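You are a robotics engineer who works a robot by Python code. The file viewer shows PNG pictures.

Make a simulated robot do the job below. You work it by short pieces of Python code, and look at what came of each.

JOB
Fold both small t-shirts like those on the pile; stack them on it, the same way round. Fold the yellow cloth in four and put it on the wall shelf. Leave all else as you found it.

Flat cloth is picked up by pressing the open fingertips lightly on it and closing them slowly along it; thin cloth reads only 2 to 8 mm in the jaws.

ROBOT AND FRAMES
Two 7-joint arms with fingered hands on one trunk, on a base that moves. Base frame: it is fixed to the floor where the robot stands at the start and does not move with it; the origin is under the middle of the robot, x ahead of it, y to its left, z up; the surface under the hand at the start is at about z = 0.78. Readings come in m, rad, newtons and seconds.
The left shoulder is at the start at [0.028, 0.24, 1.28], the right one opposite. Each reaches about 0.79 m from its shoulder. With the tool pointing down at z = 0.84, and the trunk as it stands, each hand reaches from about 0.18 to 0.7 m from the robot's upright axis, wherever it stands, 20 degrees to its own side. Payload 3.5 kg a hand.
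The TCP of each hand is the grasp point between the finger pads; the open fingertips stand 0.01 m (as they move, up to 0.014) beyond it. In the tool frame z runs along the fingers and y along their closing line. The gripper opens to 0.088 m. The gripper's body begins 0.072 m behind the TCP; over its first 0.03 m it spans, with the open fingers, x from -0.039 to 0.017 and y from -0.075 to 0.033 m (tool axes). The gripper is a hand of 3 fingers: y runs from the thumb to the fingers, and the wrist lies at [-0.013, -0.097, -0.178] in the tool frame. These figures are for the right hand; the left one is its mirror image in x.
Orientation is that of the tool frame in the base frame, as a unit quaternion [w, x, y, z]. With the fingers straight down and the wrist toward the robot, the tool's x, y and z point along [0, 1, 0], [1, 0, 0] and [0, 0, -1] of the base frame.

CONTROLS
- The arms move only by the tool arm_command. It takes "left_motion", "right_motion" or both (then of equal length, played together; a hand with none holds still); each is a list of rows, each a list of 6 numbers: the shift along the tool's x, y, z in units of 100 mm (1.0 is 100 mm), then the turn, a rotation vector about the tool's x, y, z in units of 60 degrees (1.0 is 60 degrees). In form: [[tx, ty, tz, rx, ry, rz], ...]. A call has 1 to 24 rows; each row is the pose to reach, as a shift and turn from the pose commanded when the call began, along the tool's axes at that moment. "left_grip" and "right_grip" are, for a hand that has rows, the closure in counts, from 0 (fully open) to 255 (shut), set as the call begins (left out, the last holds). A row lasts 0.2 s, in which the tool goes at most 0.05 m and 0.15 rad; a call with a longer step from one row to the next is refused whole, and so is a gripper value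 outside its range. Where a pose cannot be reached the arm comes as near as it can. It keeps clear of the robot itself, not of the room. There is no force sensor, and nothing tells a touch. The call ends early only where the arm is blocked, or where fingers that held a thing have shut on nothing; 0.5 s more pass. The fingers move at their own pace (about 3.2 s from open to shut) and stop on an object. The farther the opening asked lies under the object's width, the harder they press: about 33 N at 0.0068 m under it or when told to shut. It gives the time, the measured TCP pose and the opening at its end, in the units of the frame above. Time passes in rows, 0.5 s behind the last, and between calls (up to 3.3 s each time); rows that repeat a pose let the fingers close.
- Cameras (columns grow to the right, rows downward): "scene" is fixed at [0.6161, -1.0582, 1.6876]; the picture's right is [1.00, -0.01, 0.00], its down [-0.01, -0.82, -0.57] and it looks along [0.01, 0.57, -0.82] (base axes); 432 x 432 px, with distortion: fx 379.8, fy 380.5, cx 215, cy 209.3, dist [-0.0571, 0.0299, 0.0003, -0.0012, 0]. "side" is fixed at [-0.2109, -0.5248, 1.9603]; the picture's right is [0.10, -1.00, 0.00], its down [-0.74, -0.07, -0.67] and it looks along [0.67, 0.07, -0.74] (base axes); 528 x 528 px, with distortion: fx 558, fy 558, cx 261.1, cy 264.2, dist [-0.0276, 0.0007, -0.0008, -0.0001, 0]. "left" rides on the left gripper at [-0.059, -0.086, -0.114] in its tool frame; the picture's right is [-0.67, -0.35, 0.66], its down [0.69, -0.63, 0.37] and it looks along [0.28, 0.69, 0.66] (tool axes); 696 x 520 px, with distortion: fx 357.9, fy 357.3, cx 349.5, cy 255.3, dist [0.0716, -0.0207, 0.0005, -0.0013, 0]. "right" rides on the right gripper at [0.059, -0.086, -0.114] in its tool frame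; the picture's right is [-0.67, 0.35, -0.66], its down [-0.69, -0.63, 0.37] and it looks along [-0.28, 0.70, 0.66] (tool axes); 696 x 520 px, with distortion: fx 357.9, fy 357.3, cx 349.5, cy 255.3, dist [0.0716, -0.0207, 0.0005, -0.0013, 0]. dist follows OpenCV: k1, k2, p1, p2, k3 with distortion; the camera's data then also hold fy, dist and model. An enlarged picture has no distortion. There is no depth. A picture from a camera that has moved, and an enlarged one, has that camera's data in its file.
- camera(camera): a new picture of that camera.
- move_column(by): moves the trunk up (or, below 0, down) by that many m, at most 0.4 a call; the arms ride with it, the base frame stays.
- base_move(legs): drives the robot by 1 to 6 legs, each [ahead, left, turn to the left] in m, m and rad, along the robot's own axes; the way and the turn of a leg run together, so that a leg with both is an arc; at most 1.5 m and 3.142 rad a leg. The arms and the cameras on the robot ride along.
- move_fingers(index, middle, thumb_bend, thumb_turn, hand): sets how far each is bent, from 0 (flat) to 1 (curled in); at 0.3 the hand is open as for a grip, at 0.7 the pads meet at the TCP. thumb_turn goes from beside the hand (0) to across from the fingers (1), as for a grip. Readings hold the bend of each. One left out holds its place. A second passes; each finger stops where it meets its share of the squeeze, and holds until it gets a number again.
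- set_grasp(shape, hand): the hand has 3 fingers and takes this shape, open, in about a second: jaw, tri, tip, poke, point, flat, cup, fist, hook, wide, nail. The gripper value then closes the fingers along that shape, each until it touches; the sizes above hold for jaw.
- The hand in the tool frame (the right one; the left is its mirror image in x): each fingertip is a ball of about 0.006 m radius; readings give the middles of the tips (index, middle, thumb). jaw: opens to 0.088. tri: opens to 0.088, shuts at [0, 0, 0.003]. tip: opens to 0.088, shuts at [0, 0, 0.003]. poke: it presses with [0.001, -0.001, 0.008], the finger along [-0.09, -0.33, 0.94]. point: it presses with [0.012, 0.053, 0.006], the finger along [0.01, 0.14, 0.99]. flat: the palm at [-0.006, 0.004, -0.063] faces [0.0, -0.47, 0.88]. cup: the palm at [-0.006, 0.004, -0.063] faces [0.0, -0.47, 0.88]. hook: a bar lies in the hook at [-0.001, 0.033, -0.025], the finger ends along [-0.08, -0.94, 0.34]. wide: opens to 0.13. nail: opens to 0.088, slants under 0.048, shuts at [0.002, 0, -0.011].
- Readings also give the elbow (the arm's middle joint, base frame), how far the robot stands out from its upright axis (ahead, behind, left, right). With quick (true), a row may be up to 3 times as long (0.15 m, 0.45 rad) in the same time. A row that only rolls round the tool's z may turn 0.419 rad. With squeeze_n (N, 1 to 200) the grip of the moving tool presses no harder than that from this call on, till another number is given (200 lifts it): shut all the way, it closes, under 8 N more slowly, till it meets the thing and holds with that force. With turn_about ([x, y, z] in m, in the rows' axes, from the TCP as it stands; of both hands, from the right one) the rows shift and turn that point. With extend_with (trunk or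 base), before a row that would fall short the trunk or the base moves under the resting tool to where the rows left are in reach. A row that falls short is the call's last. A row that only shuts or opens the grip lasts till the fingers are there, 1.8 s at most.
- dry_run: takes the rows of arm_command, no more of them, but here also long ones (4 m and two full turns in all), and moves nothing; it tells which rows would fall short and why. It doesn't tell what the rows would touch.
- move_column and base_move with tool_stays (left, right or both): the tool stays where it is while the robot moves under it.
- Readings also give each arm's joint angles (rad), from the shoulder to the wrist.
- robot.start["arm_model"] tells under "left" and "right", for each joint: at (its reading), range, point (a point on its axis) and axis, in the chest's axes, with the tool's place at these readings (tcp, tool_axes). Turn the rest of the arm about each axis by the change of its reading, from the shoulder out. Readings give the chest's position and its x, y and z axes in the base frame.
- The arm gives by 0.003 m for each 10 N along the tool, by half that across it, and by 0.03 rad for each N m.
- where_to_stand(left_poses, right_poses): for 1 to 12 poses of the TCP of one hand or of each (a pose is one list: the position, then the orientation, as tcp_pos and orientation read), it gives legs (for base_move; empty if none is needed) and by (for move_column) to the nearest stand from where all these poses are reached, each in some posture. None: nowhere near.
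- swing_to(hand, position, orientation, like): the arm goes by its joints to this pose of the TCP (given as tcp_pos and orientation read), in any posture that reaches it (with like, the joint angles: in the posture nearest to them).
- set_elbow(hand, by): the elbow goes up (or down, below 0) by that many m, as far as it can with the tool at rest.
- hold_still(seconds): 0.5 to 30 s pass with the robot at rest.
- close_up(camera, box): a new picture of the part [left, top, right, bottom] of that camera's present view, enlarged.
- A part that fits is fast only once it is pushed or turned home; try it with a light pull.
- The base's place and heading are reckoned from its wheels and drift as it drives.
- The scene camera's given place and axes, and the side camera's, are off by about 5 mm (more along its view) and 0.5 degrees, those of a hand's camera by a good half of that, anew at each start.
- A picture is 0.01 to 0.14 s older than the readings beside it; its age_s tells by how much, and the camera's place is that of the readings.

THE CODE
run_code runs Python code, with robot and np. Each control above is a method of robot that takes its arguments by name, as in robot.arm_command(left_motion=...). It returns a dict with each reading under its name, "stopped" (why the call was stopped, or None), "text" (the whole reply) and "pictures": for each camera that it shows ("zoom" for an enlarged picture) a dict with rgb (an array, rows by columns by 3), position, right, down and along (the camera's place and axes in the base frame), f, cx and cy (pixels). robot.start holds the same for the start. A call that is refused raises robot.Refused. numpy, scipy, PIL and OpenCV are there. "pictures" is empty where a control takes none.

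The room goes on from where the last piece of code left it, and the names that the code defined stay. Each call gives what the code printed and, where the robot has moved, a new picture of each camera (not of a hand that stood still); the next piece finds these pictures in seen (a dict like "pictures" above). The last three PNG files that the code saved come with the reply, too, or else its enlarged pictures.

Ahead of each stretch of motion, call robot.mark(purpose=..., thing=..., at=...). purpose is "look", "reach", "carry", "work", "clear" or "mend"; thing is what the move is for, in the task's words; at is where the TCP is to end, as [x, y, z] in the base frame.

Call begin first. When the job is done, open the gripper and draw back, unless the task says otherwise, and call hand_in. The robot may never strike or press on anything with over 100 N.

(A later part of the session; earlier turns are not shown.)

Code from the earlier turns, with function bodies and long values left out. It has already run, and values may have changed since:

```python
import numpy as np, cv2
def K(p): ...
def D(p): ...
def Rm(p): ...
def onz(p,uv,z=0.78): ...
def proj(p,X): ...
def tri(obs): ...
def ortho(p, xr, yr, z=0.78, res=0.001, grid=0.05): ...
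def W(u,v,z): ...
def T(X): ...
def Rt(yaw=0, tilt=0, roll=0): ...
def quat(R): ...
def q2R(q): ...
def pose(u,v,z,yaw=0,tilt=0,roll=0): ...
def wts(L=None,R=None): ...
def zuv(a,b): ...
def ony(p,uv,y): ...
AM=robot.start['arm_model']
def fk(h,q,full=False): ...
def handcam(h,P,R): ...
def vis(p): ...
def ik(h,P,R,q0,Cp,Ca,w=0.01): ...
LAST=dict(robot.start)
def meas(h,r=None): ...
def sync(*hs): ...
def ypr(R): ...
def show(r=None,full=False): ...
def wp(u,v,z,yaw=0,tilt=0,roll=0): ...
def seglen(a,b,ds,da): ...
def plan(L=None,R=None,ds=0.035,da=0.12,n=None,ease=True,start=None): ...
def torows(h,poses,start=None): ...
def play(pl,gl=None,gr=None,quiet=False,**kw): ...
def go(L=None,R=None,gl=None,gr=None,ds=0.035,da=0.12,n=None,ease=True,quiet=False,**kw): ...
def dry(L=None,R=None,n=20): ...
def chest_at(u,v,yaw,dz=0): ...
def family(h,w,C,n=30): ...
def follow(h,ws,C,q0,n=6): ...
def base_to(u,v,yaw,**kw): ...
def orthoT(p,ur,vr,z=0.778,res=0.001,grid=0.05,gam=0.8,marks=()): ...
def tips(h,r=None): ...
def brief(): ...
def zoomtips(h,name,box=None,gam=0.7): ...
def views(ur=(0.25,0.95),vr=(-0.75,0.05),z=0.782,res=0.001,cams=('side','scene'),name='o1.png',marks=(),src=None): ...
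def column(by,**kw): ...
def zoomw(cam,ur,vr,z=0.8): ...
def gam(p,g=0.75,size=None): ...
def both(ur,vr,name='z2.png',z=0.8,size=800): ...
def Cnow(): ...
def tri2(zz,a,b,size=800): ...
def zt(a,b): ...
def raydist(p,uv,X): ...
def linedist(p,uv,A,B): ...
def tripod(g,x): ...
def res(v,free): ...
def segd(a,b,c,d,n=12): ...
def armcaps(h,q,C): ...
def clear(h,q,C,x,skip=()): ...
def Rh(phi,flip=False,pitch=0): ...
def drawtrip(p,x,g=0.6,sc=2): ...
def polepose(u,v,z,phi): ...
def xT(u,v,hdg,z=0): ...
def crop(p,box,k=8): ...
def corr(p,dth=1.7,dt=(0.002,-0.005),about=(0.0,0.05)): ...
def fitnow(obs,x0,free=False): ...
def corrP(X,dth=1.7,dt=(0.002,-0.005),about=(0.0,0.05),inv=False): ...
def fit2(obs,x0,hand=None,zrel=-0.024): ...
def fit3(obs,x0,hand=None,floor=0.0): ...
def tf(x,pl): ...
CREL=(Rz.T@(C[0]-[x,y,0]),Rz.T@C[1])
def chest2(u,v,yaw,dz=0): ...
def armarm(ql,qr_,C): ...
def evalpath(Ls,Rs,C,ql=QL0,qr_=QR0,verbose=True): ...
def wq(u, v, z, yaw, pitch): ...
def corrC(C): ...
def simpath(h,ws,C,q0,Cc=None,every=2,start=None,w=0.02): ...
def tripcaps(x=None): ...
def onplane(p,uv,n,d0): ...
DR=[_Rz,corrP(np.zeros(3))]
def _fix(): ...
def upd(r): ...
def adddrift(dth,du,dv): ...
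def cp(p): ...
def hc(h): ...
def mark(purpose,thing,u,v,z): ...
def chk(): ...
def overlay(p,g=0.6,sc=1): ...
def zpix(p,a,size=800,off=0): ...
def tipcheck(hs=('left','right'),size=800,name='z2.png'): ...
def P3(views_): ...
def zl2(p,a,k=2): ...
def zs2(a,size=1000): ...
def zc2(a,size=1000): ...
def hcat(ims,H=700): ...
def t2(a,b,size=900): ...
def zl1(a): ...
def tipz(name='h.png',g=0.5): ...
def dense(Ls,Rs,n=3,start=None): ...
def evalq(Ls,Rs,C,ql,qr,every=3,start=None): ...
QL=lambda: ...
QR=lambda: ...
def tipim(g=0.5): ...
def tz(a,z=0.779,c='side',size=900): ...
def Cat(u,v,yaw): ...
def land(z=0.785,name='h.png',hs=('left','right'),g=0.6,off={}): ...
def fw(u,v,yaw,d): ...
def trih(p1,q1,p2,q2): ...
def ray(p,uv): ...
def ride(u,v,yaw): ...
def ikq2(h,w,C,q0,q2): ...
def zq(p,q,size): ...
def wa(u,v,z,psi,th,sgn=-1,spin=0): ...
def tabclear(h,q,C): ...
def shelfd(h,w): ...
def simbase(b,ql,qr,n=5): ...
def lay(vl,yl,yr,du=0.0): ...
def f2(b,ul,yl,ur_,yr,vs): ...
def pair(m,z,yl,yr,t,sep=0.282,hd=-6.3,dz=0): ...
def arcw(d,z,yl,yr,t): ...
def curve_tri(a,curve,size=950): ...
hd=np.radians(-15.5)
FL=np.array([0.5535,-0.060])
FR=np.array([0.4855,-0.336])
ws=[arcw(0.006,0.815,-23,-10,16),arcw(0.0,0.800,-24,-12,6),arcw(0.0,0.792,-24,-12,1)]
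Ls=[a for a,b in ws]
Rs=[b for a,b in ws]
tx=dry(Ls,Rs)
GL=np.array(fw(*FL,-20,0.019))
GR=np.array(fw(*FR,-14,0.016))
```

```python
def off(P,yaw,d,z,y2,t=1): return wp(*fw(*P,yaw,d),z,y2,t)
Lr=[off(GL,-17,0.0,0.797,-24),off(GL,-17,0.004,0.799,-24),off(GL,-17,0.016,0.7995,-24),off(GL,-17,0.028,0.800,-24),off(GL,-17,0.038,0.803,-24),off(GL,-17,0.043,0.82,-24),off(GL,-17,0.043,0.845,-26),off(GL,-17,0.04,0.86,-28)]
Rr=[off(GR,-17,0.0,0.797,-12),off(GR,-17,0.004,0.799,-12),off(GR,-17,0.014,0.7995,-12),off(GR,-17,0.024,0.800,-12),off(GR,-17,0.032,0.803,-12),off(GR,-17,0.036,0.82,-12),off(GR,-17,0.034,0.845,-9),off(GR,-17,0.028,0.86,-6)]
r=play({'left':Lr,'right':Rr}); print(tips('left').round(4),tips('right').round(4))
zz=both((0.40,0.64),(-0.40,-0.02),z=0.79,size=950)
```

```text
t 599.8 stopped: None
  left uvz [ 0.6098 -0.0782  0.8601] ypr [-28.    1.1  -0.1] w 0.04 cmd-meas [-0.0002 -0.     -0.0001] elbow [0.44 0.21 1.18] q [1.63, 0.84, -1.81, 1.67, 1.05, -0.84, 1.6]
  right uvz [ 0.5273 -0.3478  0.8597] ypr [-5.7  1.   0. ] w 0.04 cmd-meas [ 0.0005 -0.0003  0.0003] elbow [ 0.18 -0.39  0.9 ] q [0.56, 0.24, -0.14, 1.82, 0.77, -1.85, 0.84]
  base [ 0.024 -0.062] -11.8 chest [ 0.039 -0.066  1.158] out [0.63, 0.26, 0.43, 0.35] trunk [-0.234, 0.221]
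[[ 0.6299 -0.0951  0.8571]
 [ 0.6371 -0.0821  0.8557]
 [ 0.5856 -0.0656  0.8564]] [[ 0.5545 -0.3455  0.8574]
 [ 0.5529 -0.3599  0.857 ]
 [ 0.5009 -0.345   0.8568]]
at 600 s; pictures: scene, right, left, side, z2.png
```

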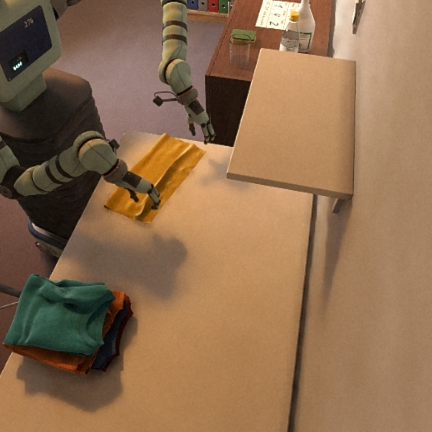

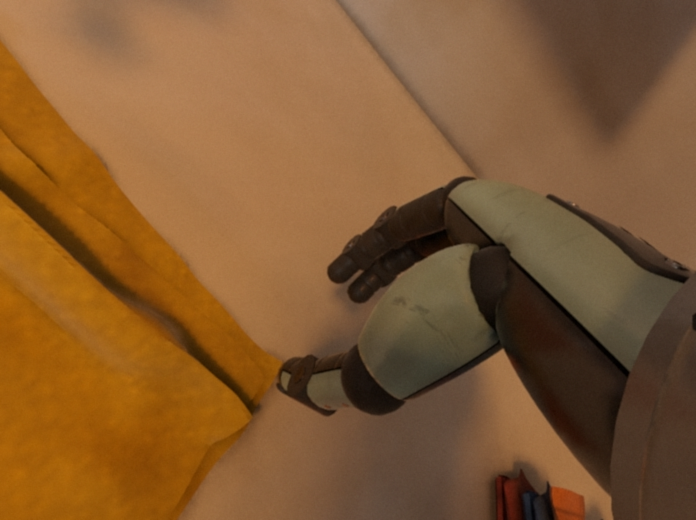

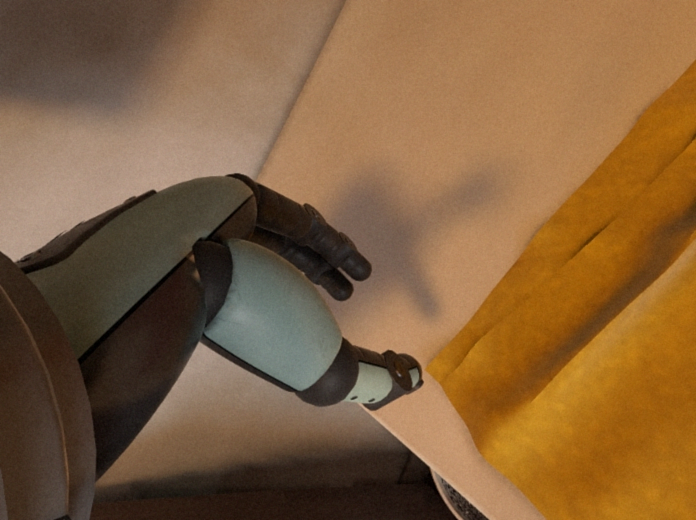

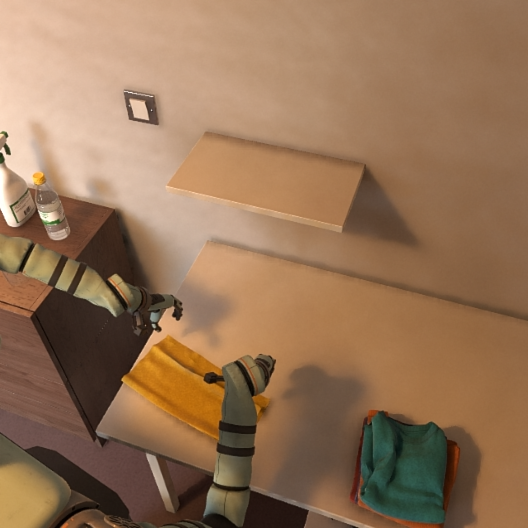

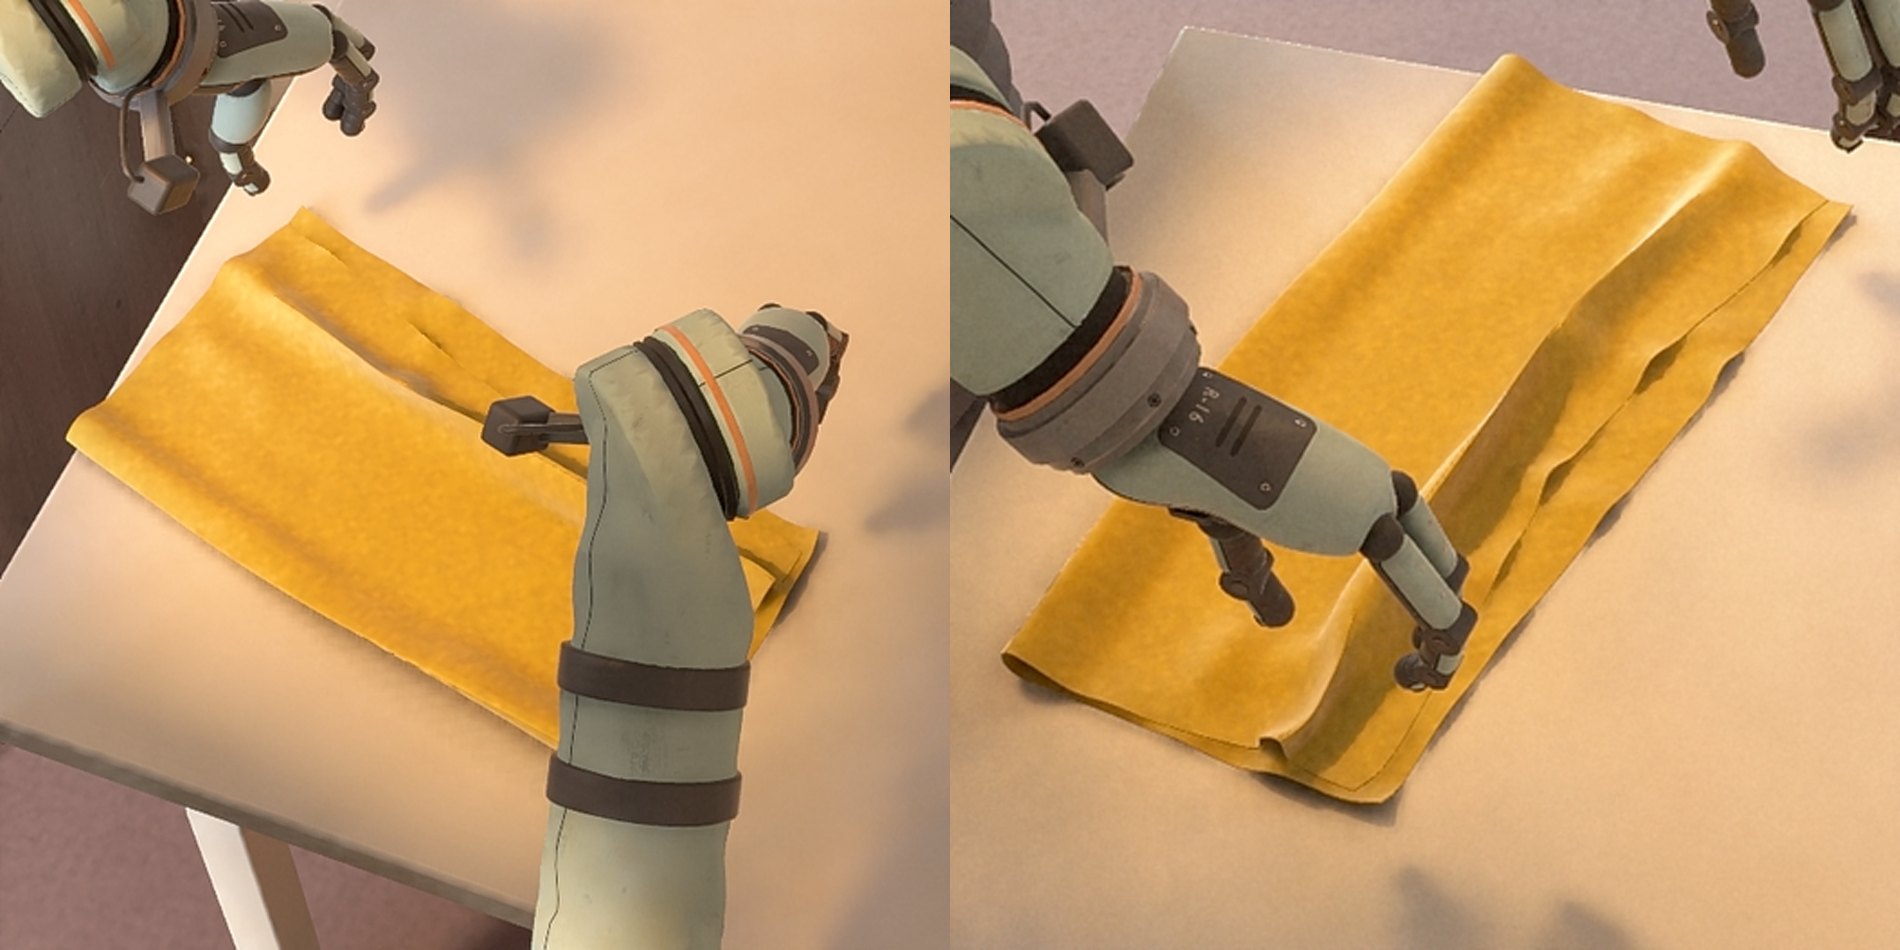

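```python
print('foldL',t2((66,437),(1510,56),950))
print('B',t2((304,206),(1855,206),950),'A',t2((820,531),(1383,803),950),'ridgeL',t2((228,261),(1735,143),950))
n_=zz['scene']['rgb'].shape[0]
print('foldR',T(onz(zz['scene'],(np.array([1003-950,656])+.5)*n_/950-.5,0.781)).round(3))
print(np.round(AM['left']['range'],2).tolist()); print(np.round(AM['right']['range'],2).tolist())
print('CREL',CREL[0].round(3), 'chest now',T(Cnow()[0]).round(3), T(chest2(0.024,-0.062,-11.8)[0]).round(3))
for dz in (0,-0.1,-0.2):
  C=chest2(0.10,-0.15,0,dz)
  for tl in (30,45,60):
    res=[]
    for u in (0.90,0.93,0.96):
        q1,e1_,p1=ik('left',*wp(u,-0.095,1.175,-20,tl),np.array([1.7,0.6,-1.4,1.0,0.6,-0.9,1.8]),*C)
        q2,e2_,p2=ik('right',*wp(u,-0.205,1.175,20,tl),np.array([1.3,0.5,-0.3,1.0,1.0,-0.9,0.3]),*C)
        res.append('%.3f/%.3f q4 %.1f'%(e1_,e2_,q1[3]))
    print(dz,tl,res,T(p1[1]).round(2))
src=views((0.30,0.7),(-0.44,0.03),0.777,0.0005)
```

```text
foldL ([0.47, -0.007, 0.779], 0.003)
B ([0.628, -0.059, 0.782], 0.0025) A ([0.536, -0.367, 0.786], 0.0019) ridgeL ([0.577, -0.044, 0.793], 0.0004)
foldR [ 0.387 -0.337  0.781]
[[-1.15, 2.97], [-0.4, 2.57], [-2.57, 2.57], [0.03, 2.51], [-2.86, 2.86], [-2.86, 2.86], [-3.0, 3.0]]
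[[-1.15, 2.97], [-0.4, 2.57], [-2.57, 2.57], [0.03, 2.51], [-2.86, 2.86], [-2.86, 2.86], [-3.0, 3.0]]
CREL [0.013 0.002 1.143] chest now [ 0.039 -0.066  1.158] [ 0.037 -0.063  1.143]
0 30 ['0.000/0.000 q4 0.2', '0.024/0.024 q4 0.2', '0.049/0.049 q4 0.2'] [0.17 0.09 1.16]
0 45 ['0.000/0.000 q4 0.8', '0.001/0.001 q4 0.2', '0.027/0.028 q4 0.2'] [0.18 0.09 1.16]
0 60 ['0.000/0.000 q4 0.9', '0.000/0.000 q4 0.6', '0.017/0.018 q4 0.2'] [0.18 0.09 1.16]
-0.1 30 ['0.005/0.005 q4 0.2', '0.026/0.026 q4 0.2', '0.049/0.049 q4 0.2'] [0.2  0.09 1.06]
-0.1 45 ['0.000/0.000 q4 0.8', '0.000/0.000 q4 0.4', '0.023/0.023 q4 0.2'] [0.2  0.09 1.06]
-0.1 60 ['0.000/0.000 q4 1.0', '0.000/0.000 q4 0.8', '0.006/0.005 q4 0.2'] [0.2  0.09 1.06]
-0.2 30 ['0.023/0.023 q4 0.2', '0.043/0.042 q4 0.2', '0.063/0.063 q4 0.2'] [0.22 0.08 0.96]
-0.2 45 ['0.000/0.000 q4 0.6', '0.012/0.011 q4 0.2', '0.034/0.034 q4 0.2'] [0.22 0.08 0.96]
-0.2 60 ['0.000/0.000 q4 1.0', '0.000/0.000 q4 0.6', '0.011/0.011 q4 0.2'] [0.22 0.08 0.96]
at 600 s; pictures: o1.png
```

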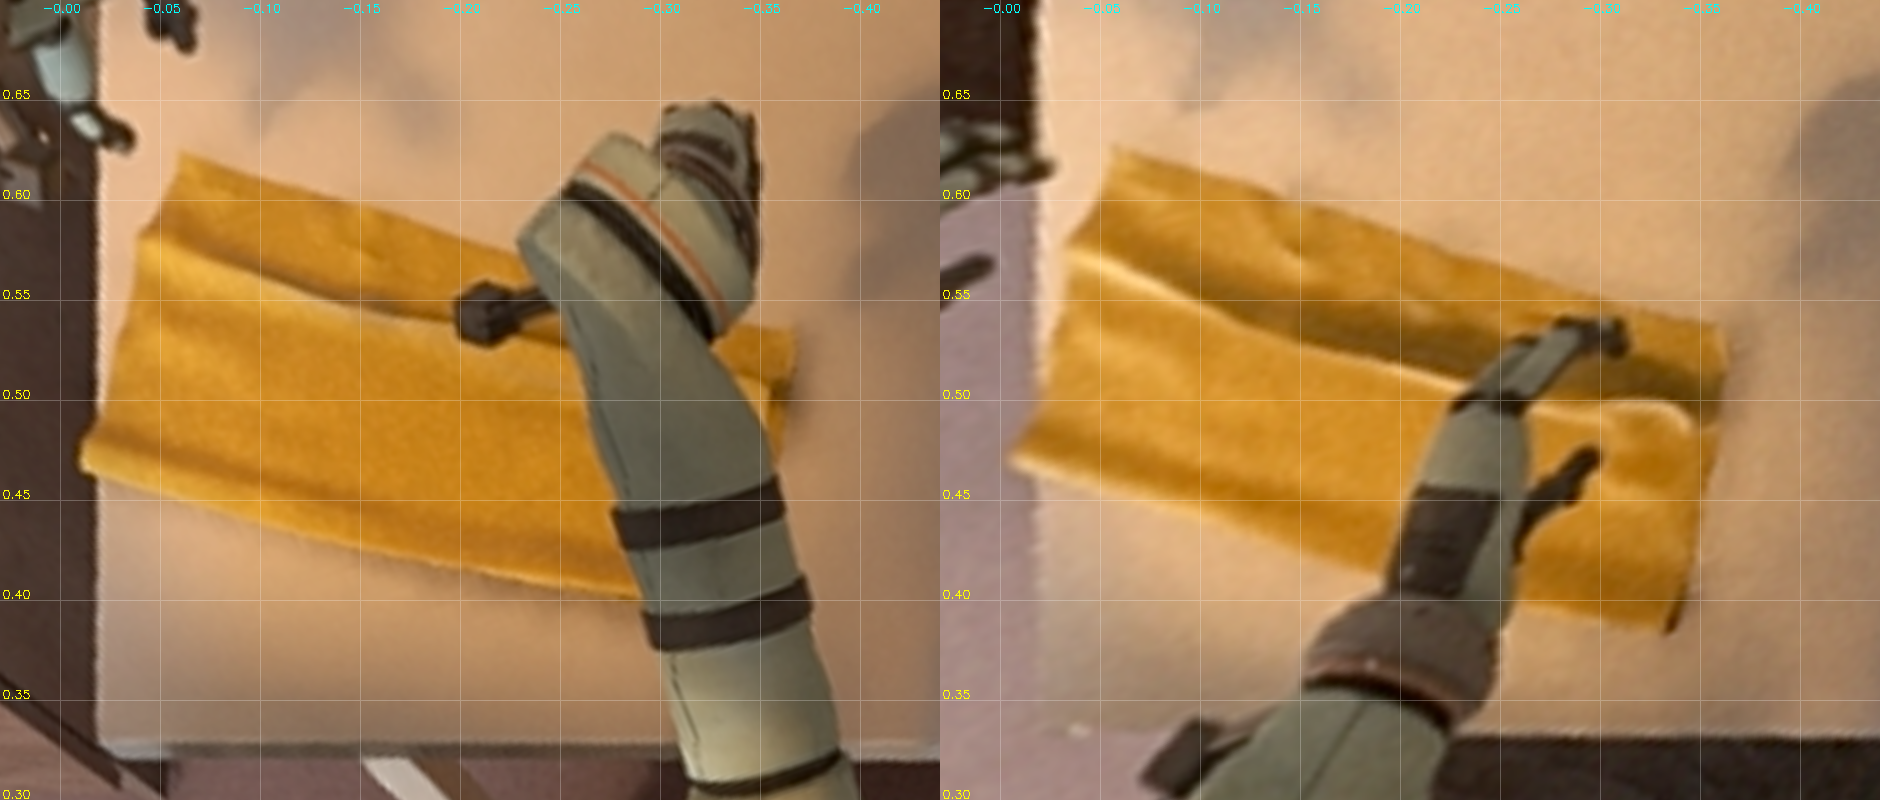

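```python
Pn=np.array([0.4215,-0.174]); Pf=np.array([0.580,-0.213]); g1=(Pf-Pn)/np.linalg.norm(Pf-Pn)
Nn=Pn+0.022*g1; Ff=Pf-0.031*g1; print(Nn,Ff,np.linalg.norm(Nn-Ff))
rng=np.random.default_rng(0)
def sols(h,w,C,n=14):
    out=[]
    for i in range(n):
        q0=np.array([rng.uniform(0.3,2.2),rng.uniform(0,1.6),rng.uniform(-2,0.5),rng.uniform(1.2,2.2),rng.uniform(-1,2),rng.uniform(-2,0),rng.uniform(-1.5,2.9)])
        q,e,p=ik(h,w[0],w[1],q0,*C,w=0.02)
        if e<1e-3: out.append((q,p))
    return out
ql=np.array(LAST['left_joint angles']); qr=np.array(LAST['right_joint angles'])
for b in [(0.024,-0.062,-11.8),(0.07,-0.06,-20),(0.06,0.03,-30)]:
    C=Cat(*b); print(b)
    for name,(pl_,yl,pr_,yr) in {'CCW':(Ff,-126,Nn,-82),'CW':(Nn,54,Ff,98)}.items():
        q1,q2=ql.copy(),qr.copy()
        for s in np.linspace(0.2,1,5):
            wl=wp(*(np.array([0.61,-0.078])*(1-s)+pl_*s),0.86*(1-s)+0.79*s,-28+(yl+28)*s,0); wr=wp(*(np.array([0.527,-0.348])*(1-s)+pr_*s),0.86*(1-s)+0.79*s,-6+(yr+6)*s,0)
            q1,e1_,p1=ik('left',*wl,q1,*C,w=0.02); q2,e2_,p2=ik('right',*wr,q2,*C,w=0.02)
        print('  ',name,'e %.3f %.3f aa %.3f %s trip %.2f tab %.2f %.2f'%(e1_,e2_,*armarm(q1,q2,C),clear('right',q2,C,None)[0],tabclear('left',q1,C),tabclear('right',q2,C)),q1.round(1),q2.round(1),T(p1[3]).round(2),T(p2[3]).round(2))
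```

```text
[ 0.44286281 -0.17925646] [ 0.54989786 -0.20559316] 0.11022760183253316
(0.024, -0.062, -11.8)
   CCW e 0.000 0.000 aa -0.017 fore/fore trip 0.17 tab 0.10 0.10 [ 1.4  0.1 -1.3  0.4  2.5 -1.5 -1.2] [ 0.5 -0.4 -0.4  1.4  0.1 -2.6  2.6] [0.4  0.03 1.06] [ 0.16 -0.19  0.9 ]
   CW e 0.000 0.000 aa -0.045 fore/fore trip 0.17 tab 0.10 0.10 [ 2.1 -0.3 -2.5  1.3  2.5 -1.2  3. ] [ 1.   0.1 -0.2  0.8  1.6 -1.9 -0.9] [ 0.32 -0.09  1.2 ] [ 0.29 -0.34  0.99]
(0.07, -0.06, -20)
   CCW e 0.000 0.000 aa 0.015 cam/cam trip 0.18 tab 0.10 0.10 [ 1.8  0.3 -2.5  1.2  0.3  0.8  0.8] [ 0.4 -0.4 -0.6  1.5  0.3 -2.7  2.7] [0.5  0.01 1.19] [ 0.16 -0.2   0.9 ]
   CW e 0.002 0.000 aa -0.042 fore/fore trip 0.18 tab 0.10 0.10 [ 2.3 -0.3 -2.6  1.5  2.7 -1.   3. ] [ 1.   0.  -0.3  0.9  1.6 -2.  -0.9] [ 0.33 -0.14  1.23] [ 0.29 -0.34  0.97]
(0.06, 0.03, -30)
   CCW e 0.000 0.000 aa 0.015 cam/cam trip 0.25 tab 0.10 0.10 [ 1.8  0.3 -2.5  1.   0.3  0.8  0.9] [ 0.5 -0.4 -0.5  1.5 -0.  -2.3  2.2] [0.49 0.03 1.17] [ 0.14 -0.13  0.9 ]
   CW e 0.012 0.013 aa -0.068 fore/fore trip 0.25 tab 0.10 0.10 [ 2.1 -0.2 -2.6  1.3  2.8 -1.2  3. ] [ 1.4 -0.  -1.2  0.2  2.4 -1.7 -1.4] [ 0.35 -0.09  1.21] [ 0.29 -0.25  1.07]
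at 600 s; pictures: none, as the robot has not moved
```

```python
aL=np.array([0.511,-0.079]); aR=np.array([0.453,-0.30]); c0=(aL+aR)/2; c1=np.array([0.528,-0.18])
def rot2(a): a=np.radians(a); return np.array([[np.cos(a),-np.sin(a)],[np.sin(a),np.cos(a)]])
TH_=-75; yl0,yr0=-10,66
def turnw(s,z=0.7897):
    c=c0+(c1-c0)*min(1,s*1.2); R_=rot2(TH_*s)
    return wp(*(c+R_@(aL-c0)),z,yl0+TH_*s,1),wp(*(c+R_@(aR-c0)),z,yr0+TH_*s,0)
Ls=[wp(*aL,0.825,yl0,1),turnw(0)[0]]; Rs=[wp(*aR,0.825,yr0,0),turnw(0)[1]]
C=Cnow(); ql=np.array(LAST['left_joint angles']); qr=np.array(LAST['right_joint angles'])
q1,q2=evalq(Ls,Rs,C,ql,qr)
ws=[turnw(s) for s in np.linspace(0,1,9)[1:]]
q1,q2=evalq([a for a,b in ws],[b for a,b in ws],C,q1,q2,start={'left':Ls[-1],'right':Rs[-1]})
print('to middle pinch')
L3=[wp(0.644,-0.178,0.84,-80,1),wp(0.59,-0.14,0.85,-50,1),wp(0.53,-0.145,0.82,-22,1),wp(0.53,-0.145,0.79,-22,1)]
R3=[wp(0.414,-0.19,0.84,-5,0),wp(0.46,-0.25,0.85,10,0),wp(0.53,-0.255,0.82,24,0),wp(0.53,-0.255,0.79,24,0)]
evalq(L3,R3,C,q1,q2,start={'left':ws[-1][0],'right':ws[-1][1]})
print(dry(Ls+[a for a,b in ws],Rs+[b for a,b in ws],n=24))
```

```text
L [ 0.56 -0.08  0.84] e0.000 [ 1.6  0.8 -1.8  1.9  1.  -1.2  2. ] el [0.44 0.21 1.16] tab 0.15 | R [ 0.49 -0.32  0.84] e0.000 [ 0.5  0.4 -0.2  1.8  1.3 -1.8  0.2] el [ 0.15 -0.43  0.9 ] trip 0.17 tab 0.12 | aa 0.148 cam/palm
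 L [ 0.51 -0.08  0.79] e0.000 [ 1.5  0.7 -1.8  1.9  0.9 -1.4  2.4] el [0.44 0.19 1.12] tab 0.10 | R [ 0.45 -0.3   0.79] e0.000 [ 0.5  0.4 -0.2  1.7  1.6 -1.8 -0.3] el [ 0.15 -0.43  0.9 ] trip 0.17 tab 0.10 | aa 0.114 cam/palm
 L [ 0.54 -0.08  0.79] e0.000 [ 1.5  0.7 -1.8  1.8  0.8 -1.2  2.1] el [0.44 0.2  1.13] tab 0.10 | R [ 0.44 -0.29  0.79] e0.000 [ 0.4  0.4 -0.2  1.8  1.4 -1.8 -0.2] el [ 0.13 -0.42  0.89] trip 0.17 tab 0.10 | aa 0.114 cam/palm
 L [ 0.56 -0.09  0.79] e0.000 [ 1.5  0.7 -1.9  1.7  0.8 -0.9  1.9] el [0.45 0.2  1.14] tab 0.10 | R [ 0.43 -0.28  0.79] e0.000 [ 0.3  0.3 -0.2  1.9  1.3 -1.7 -0. ] el [ 0.11 -0.41  0.88] trip 0.17 tab 0.10 | aa 0.114 cam/palm
 L [ 0.58 -0.1   0.79] e0.000 [ 1.6  0.7 -1.9  1.6  0.8 -0.7  1.6] el [0.45 0.18 1.15] tab 0.10 | R [ 0.43 -0.27  0.79] e0.000 [ 0.3  0.3 -0.2  2.   1.1 -1.7  0.1] el [ 0.09 -0.39  0.87] trip 0.17 tab 0.10 | aa 0.114 cam/palm
 L [ 0.6  -0.11  0.79] e0.000 [ 1.6  0.6 -2.1  1.4  0.9 -0.4  1.4] el [0.45 0.16 1.16] tab 0.10 | R [ 0.42 -0.25  0.79] e0.000 [ 0.2  0.2 -0.3  2.   0.9 -1.7  0.3] el [ 0.08 -0.36  0.86] trip 0.17 tab 0.10 | aa 0.114 cam/palm
 L [ 0.62 -0.13  0.79] e0.000 [ 1.8  0.5 -2.4  1.2  1.   0.   1.2] el [0.45 0.1  1.18] tab 0.10 | R [ 0.42 -0.24  0.79] e0.000 [ 0.2  0.1 -0.3  2.1  0.7 -1.7  0.4] el [ 0.07 -0.33  0.85] trip 0.17 tab 0.10 | aa 0.114 cam/palm
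 L [ 0.63 -0.14  0.79] e0.000 [ 1.8  0.3 -2.6  1.   0.8  0.4  1.3] el [0.44 0.06 1.17] tab 0.10 | R [ 0.42 -0.22  0.79] e0.000 [ 0.2 -0.  -0.4  2.1  0.5 -1.7  0.6] el [ 0.06 -0.3   0.85] trip 0.17 tab 0.10 | aa 0.114 cam/palm
 L [ 0.64 -0.16  0.79] e0.000 [ 1.7  0.2 -2.6  0.8  0.5  0.6  1.4] el [0.43 0.05 1.14] tab 0.10 | R [ 0.42 -0.2   0.79] e0.000 [ 0.1 -0.1 -0.4  2.   0.3 -1.7  0.7] el [ 0.06 -0.27  0.86] trip 0.17 tab 0.10 | aa 0.114 cam/palm
 L [ 0.64 -0.18  0.79] e0.000 [ 1.6  0.1 -2.6  0.4  0.2  0.9  1.4] el [0.42 0.04 1.09] tab 0.10 | R [ 0.41 -0.18  0.79] e0.000 [ 0.1 -0.2 -0.5  2.   0.1 -1.7  0.9] el [ 0.06 -0.24  0.86] trip 0.17 tab 0.10 | aa 0.114 cam/palm
to middle pinch
 L [ 0.63 -0.17  0.84] e0.000 [ 1.9  0.3 -2.5  1.1  0.4  0.4  1.6] el [0.44 0.06 1.2 ] tab 0.13 | R [ 0.43 -0.21  0.84] e0.000 [ 0.2 -0.2 -0.3  2.1  0.3 -1.9  0.7] el [ 0.09 -0.24  0.87] trip 0.17 tab 0.14 | aa 0.089 cam/palm
 L [ 0.6  -0.14  0.85] e0.000 [ 2.   0.5 -2.4  1.5  0.6 -0.1  1.8] el [0.44 0.1  1.24] tab 0.16 | R [ 0.46 -0.24  0.85] e0.000 [ 0.3 -0.2 -0.1  2.1  0.6 -2.   0.5] el [ 0.12 -0.27  0.87] trip 0.17 tab 0.13 | aa 0.072 cam/palm
 L [ 0.56 -0.14  0.83] e0.000 [ 1.9  0.5 -2.2  1.7  0.8 -0.6  2.1] el [0.44 0.1  1.23] tab 0.14 | R [ 0.5  -0.25  0.83] e0.000 [ 0.5 -0.1 -0.1  1.8  0.7 -1.9  0.3] el [ 0.16 -0.3   0.88] trip 0.17 tab 0.11 | aa 0.035 palm/palm
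 L [ 0.53 -0.14  0.79] e0.000 [ 1.8  0.4 -2.2  1.7  0.9 -0.9  2.4] el [0.44 0.08 1.19] tab 0.10 | R [ 0.53 -0.26  0.79] e0.000 [ 0.5  0.  -0.1  1.6  0.8 -1.6  0.1] el [ 0.17 -0.32  0.88] trip 0.17 tab 0.08 | aa 0.019 cam/cam
every row is in reach
left fingertips at the last pose, as now bent (base frame): [[0.571, -0.352, 0.787], [0.585, -0.355, 0.786], [0.584, -0.301, 0.786]]
right fingertips at the last pose, as now bent (base frame): [[0.384, -0.277, 0.787], [0.378, -0.289, 0.787], [0.333, -0.26, 0.788]]
at 600 s; pictures: scene, side
```

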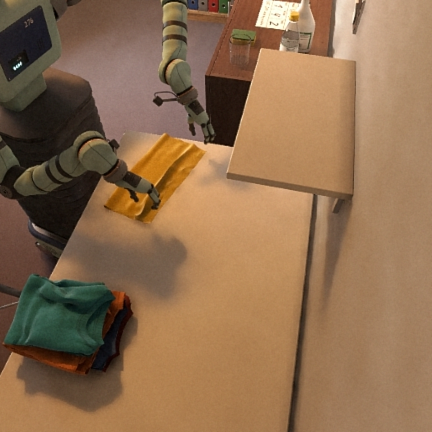

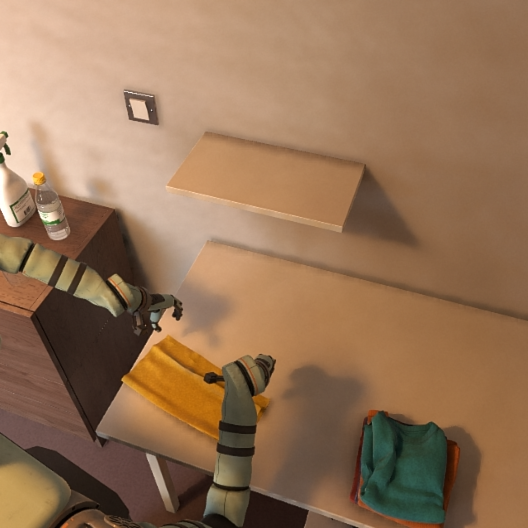

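```python
c1=np.array([0.522,-0.185]); TH_=-63
def turnw(s,z=0.7898):
    c=c0+(c1-c0)*min(1,s*1.2); R_=rot2(TH_*s)
    return wp(*(c+R_@(aL-c0)),z,0-52*s,1),wp(*(c+R_@(aR-c0)),z,72-57*s,0)
Ls=[wp(0.53,-0.079,0.84,-5,1),turnw(0,0.806)[0]]; Rs=[wp(0.468,-0.31,0.84,58,0),turnw(0,0.806)[1]]
q1,q2=evalq(Ls,Rs,C,ql,qr)
ws=[turnw(s) for s in np.linspace(0,1,5)]
q1,q2=evalq([a for a,b in ws],[b for a,b in ws],C,q1,q2,start={'left':Ls[-1],'right':Rs[-1]})
tx=dry(Ls+[a for a,b in ws],Rs+[b for a,b in ws],n=24); print(tx[:80])
if tx.startswith('every'):
    mark('reach','yellow cloth',*aL,0.79)
    r=go(Ls,Rs,da=0.135); chk()
    land(0.783)
    src=views((0.30,0.7),(-0.44,0.03),0.777,0.0005,marks=[]) 
```

```text
L [ 0.56 -0.08  0.85] e0.000 [ 1.6  0.8 -1.8  1.8  1.  -1.2  2.1] el [0.45 0.2  1.17] tab 0.15 | R [ 0.49 -0.32  0.85] e0.000 [ 0.5  0.4 -0.1  1.8  1.3 -1.8  0.2] el [ 0.16 -0.43  0.91] trip 0.17 tab 0.13 | aa 0.144 cam/palm
 L [ 0.51 -0.08  0.81] e0.000 [ 1.5  0.7 -1.8  1.9  1.1 -1.5  2.6] el [0.45 0.17 1.14] tab 0.11 | R [ 0.45 -0.3   0.81] e0.000 [ 0.5  0.4 -0.2  1.6  1.7 -1.9 -0.3] el [ 0.16 -0.43  0.91] trip 0.17 tab 0.11 | aa 0.096 cam/palm
 L [ 0.54 -0.09  0.79] e0.000 [ 1.5  0.7 -1.8  1.8  1.  -1.3  2.3] el [0.45 0.18 1.13] tab 0.10 | R [ 0.44 -0.29  0.79] e0.000 [ 0.4  0.4 -0.2  1.7  1.5 -1.8 -0.3] el [ 0.14 -0.42  0.89] trip 0.17 tab 0.10 | aa 0.092 cam/palm
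 L [ 0.57 -0.1   0.79] e0.000 [ 1.5  0.7 -1.9  1.7  0.9 -1.   2. ] el [0.45 0.18 1.14] tab 0.10 | R [ 0.43 -0.28  0.79] e0.000 [ 0.3  0.3 -0.2  1.9  1.3 -1.8 -0.1] el [ 0.11 -0.4   0.88] trip 0.17 tab 0.10 | aa 0.088 cam/palm
 L [ 0.6  -0.12  0.79] e0.000 [ 1.6  0.6 -1.9  1.5  0.9 -0.7  1.7] el [0.45 0.16 1.14] tab 0.10 | R [ 0.42 -0.26  0.79] e0.000 [ 0.3  0.2 -0.2  2.   1.1 -1.7  0.1] el [ 0.09 -0.38  0.86] trip 0.17 tab 0.10 | aa 0.084 cam/palm
 L [ 0.62 -0.14  0.79] e0.000 [ 1.6  0.5 -2.   1.3  1.  -0.4  1.4] el [0.45 0.13 1.15] tab 0.10 | R [ 0.42 -0.23  0.79] e0.000 [ 0.2  0.1 -0.3  2.   0.8 -1.7  0.3] el [ 0.08 -0.34  0.86] trip 0.17 tab 0.10 | aa 0.081 cam/palm
 L [ 0.63 -0.16  0.79] e0.000 [ 1.6  0.4 -2.1  1.1  1.7 -0.3  0.5] el [0.45 0.11 1.14] tab 0.10 | R [ 0.41 -0.21  0.79] e0.000 [ 0.1 -0.  -0.4  2.1  0.6 -1.7  0.5] el [ 0.06 -0.3   0.85] trip 0.17 tab 0.10 | aa 0.079 cam/palm
every row is in reach
left fingertips at the last pose, as now bent (base frame)
t 603.3 stopped: None
  left uvz [ 0.5114 -0.0795  0.806 ] ypr [-0.1  1.1 -0. ] w 0.04 cmd-meas [-0.0004  0.0005  0.    ] elbow [0.44 0.18 1.14] q [1.52, 0.67, -1.82, 1.9, 1.09, -1.56, 2.56]
  right uvz [ 0.4526 -0.2996  0.806 ] ypr [72.  -0.  -0.3] w 0.04 cmd-meas [ 0.0004 -0.0004  0.    ] elbow [ 0.16 -0.44  0.91] q [0.54, 0.44, -0.24, 1.66, 1.68, -1.87, -0.34]
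  base [ 0.024 -0.062] -11.8 chest [ 0.039 -0.066  1.158] out [0.53, 0.26, 0.39, 0.42] trunk [-0.234, 0.221]
trip R (np.float64(0.171), 'upper5') L (np.float64(0.604), 'cam0') tab 0.114 0.112 aa (np.float64(0.09584576170906546), 'cam/palm')
at 603 s; pictures: scene, right, left, side, h.png, o1.png
```

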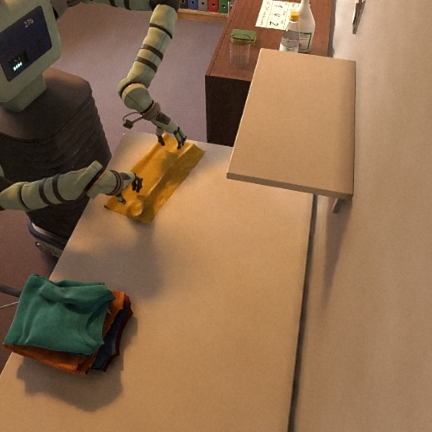

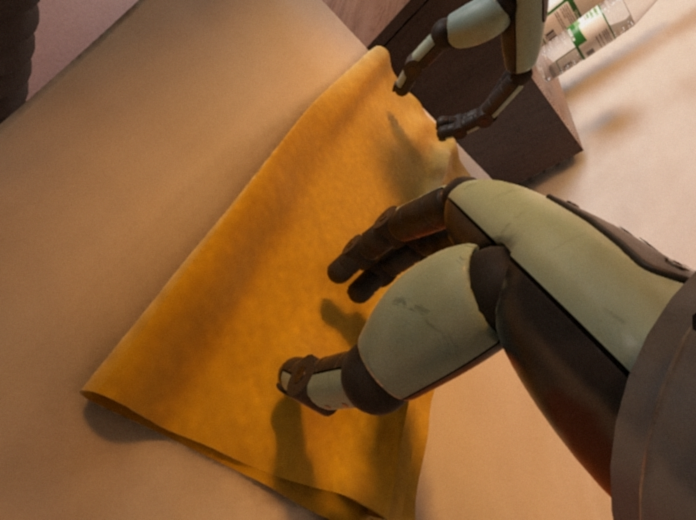

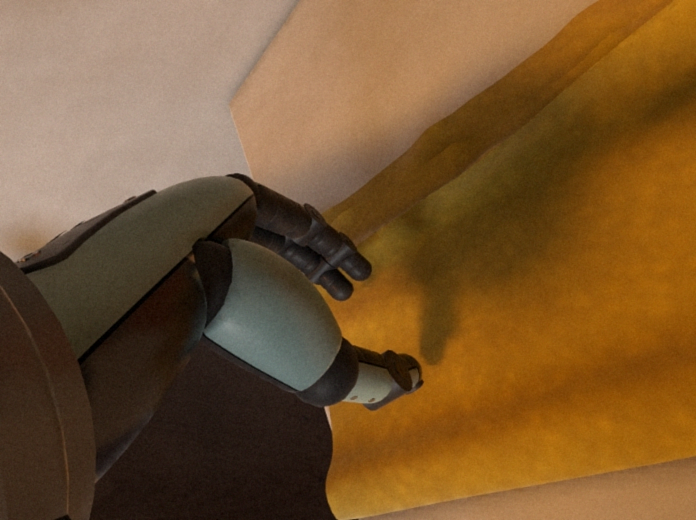

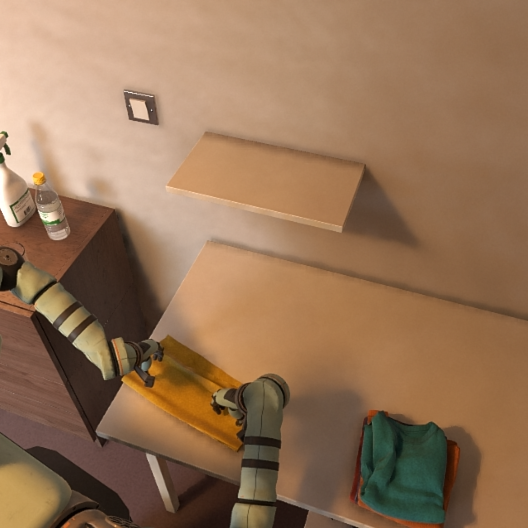

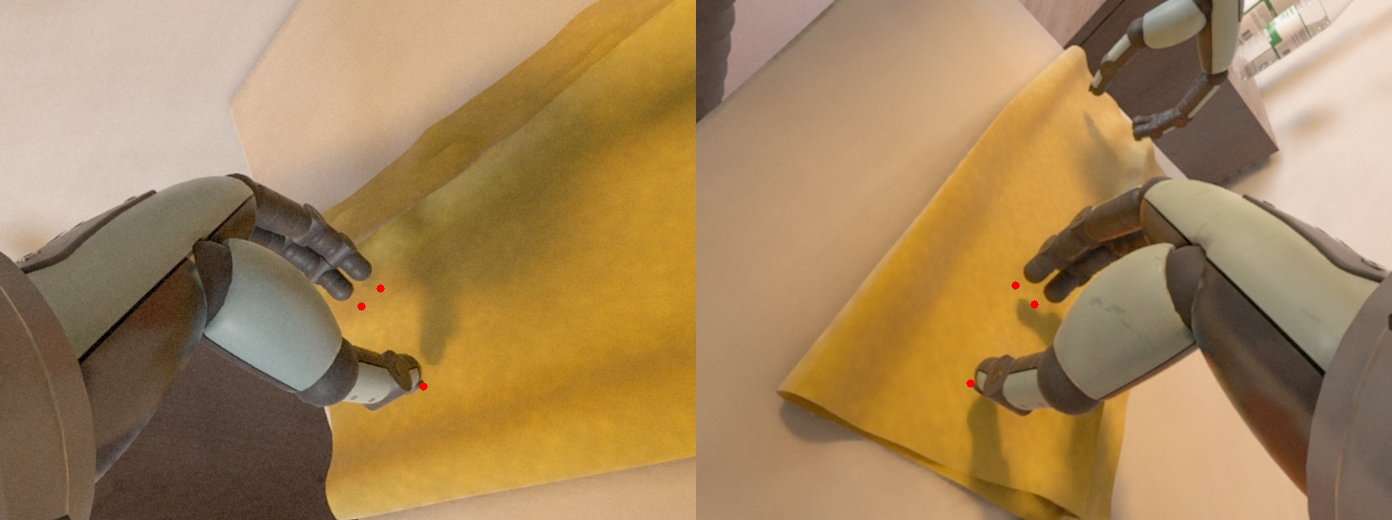

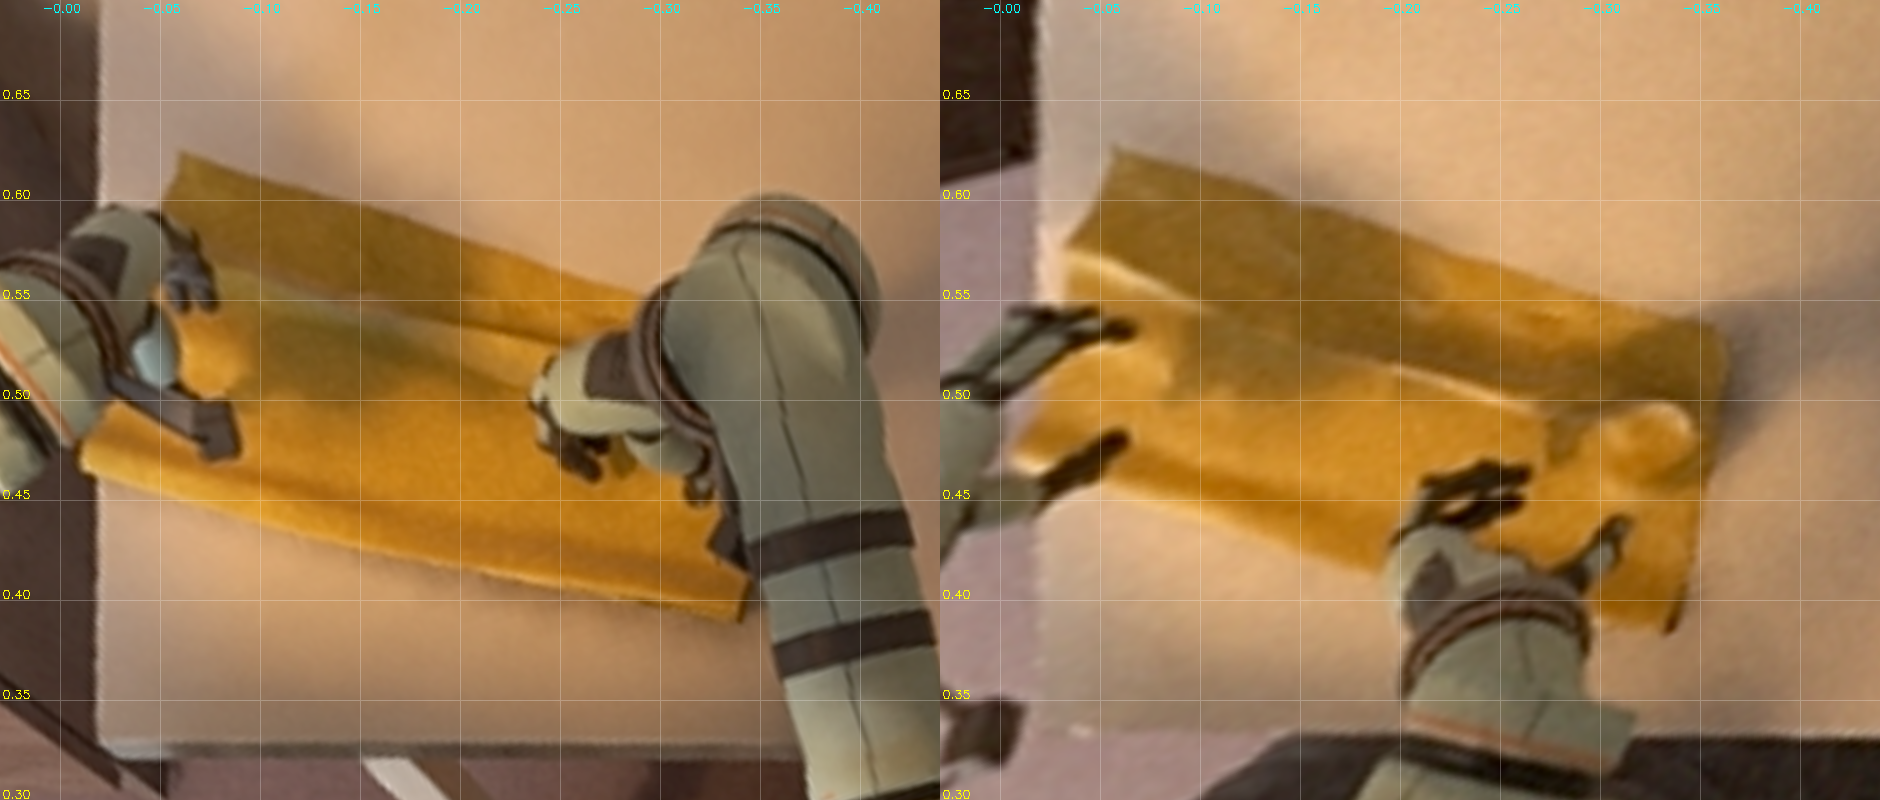

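```python
TH_=-61
def turnw(s,z=0.7900):
    c=c0+(c1-c0)*min(1,s*1.15); R_=rot2(TH_*s)
    return wp(*(c+R_@(aL-c0)),z,0-50*s,1),wp(*(c+R_@(aR-c0)),z,72-58*s,0)
mark('work','yellow cloth',0.63,-0.155,0.79)
ss=np.r_[0,0,(1-np.cos(np.linspace(0,np.pi,15)[1:]))/2*0.5+np.linspace(0,1,15)[1:]*0.5]
ws=[turnw(0,0.796)]+[turnw(s) for s in ss]
r=play({'left':[a for a,b in ws],'right':[b for a,b in ws]}); chk()
print(tips('left').round(4),tips('right').round(4))
src=views((0.30,0.74),(-0.40,0.03),0.777,0.0005)
```

```text
t 607.7 stopped: None
  left uvz [ 0.6334 -0.1565  0.7906] ypr [-49.9   0.8   0. ] w 0.04 cmd-meas [-0.0007 -0.0003 -0.0006] elbow [0.44 0.1  1.16] q [1.68, 0.45, -2.14, 1.13, 1.56, -0.22, 0.72]
  right uvz [ 0.4106 -0.2126  0.7905] ypr [14.1  0.1  0.1] w 0.04 cmd-meas [ 0.0006 -0.0006 -0.0005] elbow [ 0.08 -0.36  0.86] q [0.24, 0.19, -0.49, 2.08, 0.64, -1.72, 0.72]
  base [ 0.024 -0.062] -11.8 chest [ 0.038 -0.066  1.157] out [0.67, 0.26, 0.32, 0.35] trunk [-0.234, 0.221]
trip R (np.float64(0.17), 'upper5') L (np.float64(0.637), 'upper5') tab 0.100 0.101 aa (np.float64(0.0804607146094528), 'cam/palm')
[[ 0.6457 -0.1796  0.7875]
 [ 0.6581 -0.1705  0.7876]
 [ 0.6157 -0.1362  0.7881]] [[ 0.4354 -0.2013  0.7877]
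 [ 0.4388 -0.2154  0.7873]
 [ 0.3848 -0.219   0.7881]]
at 608 s; pictures: scene, right, left, side, o1.png
```

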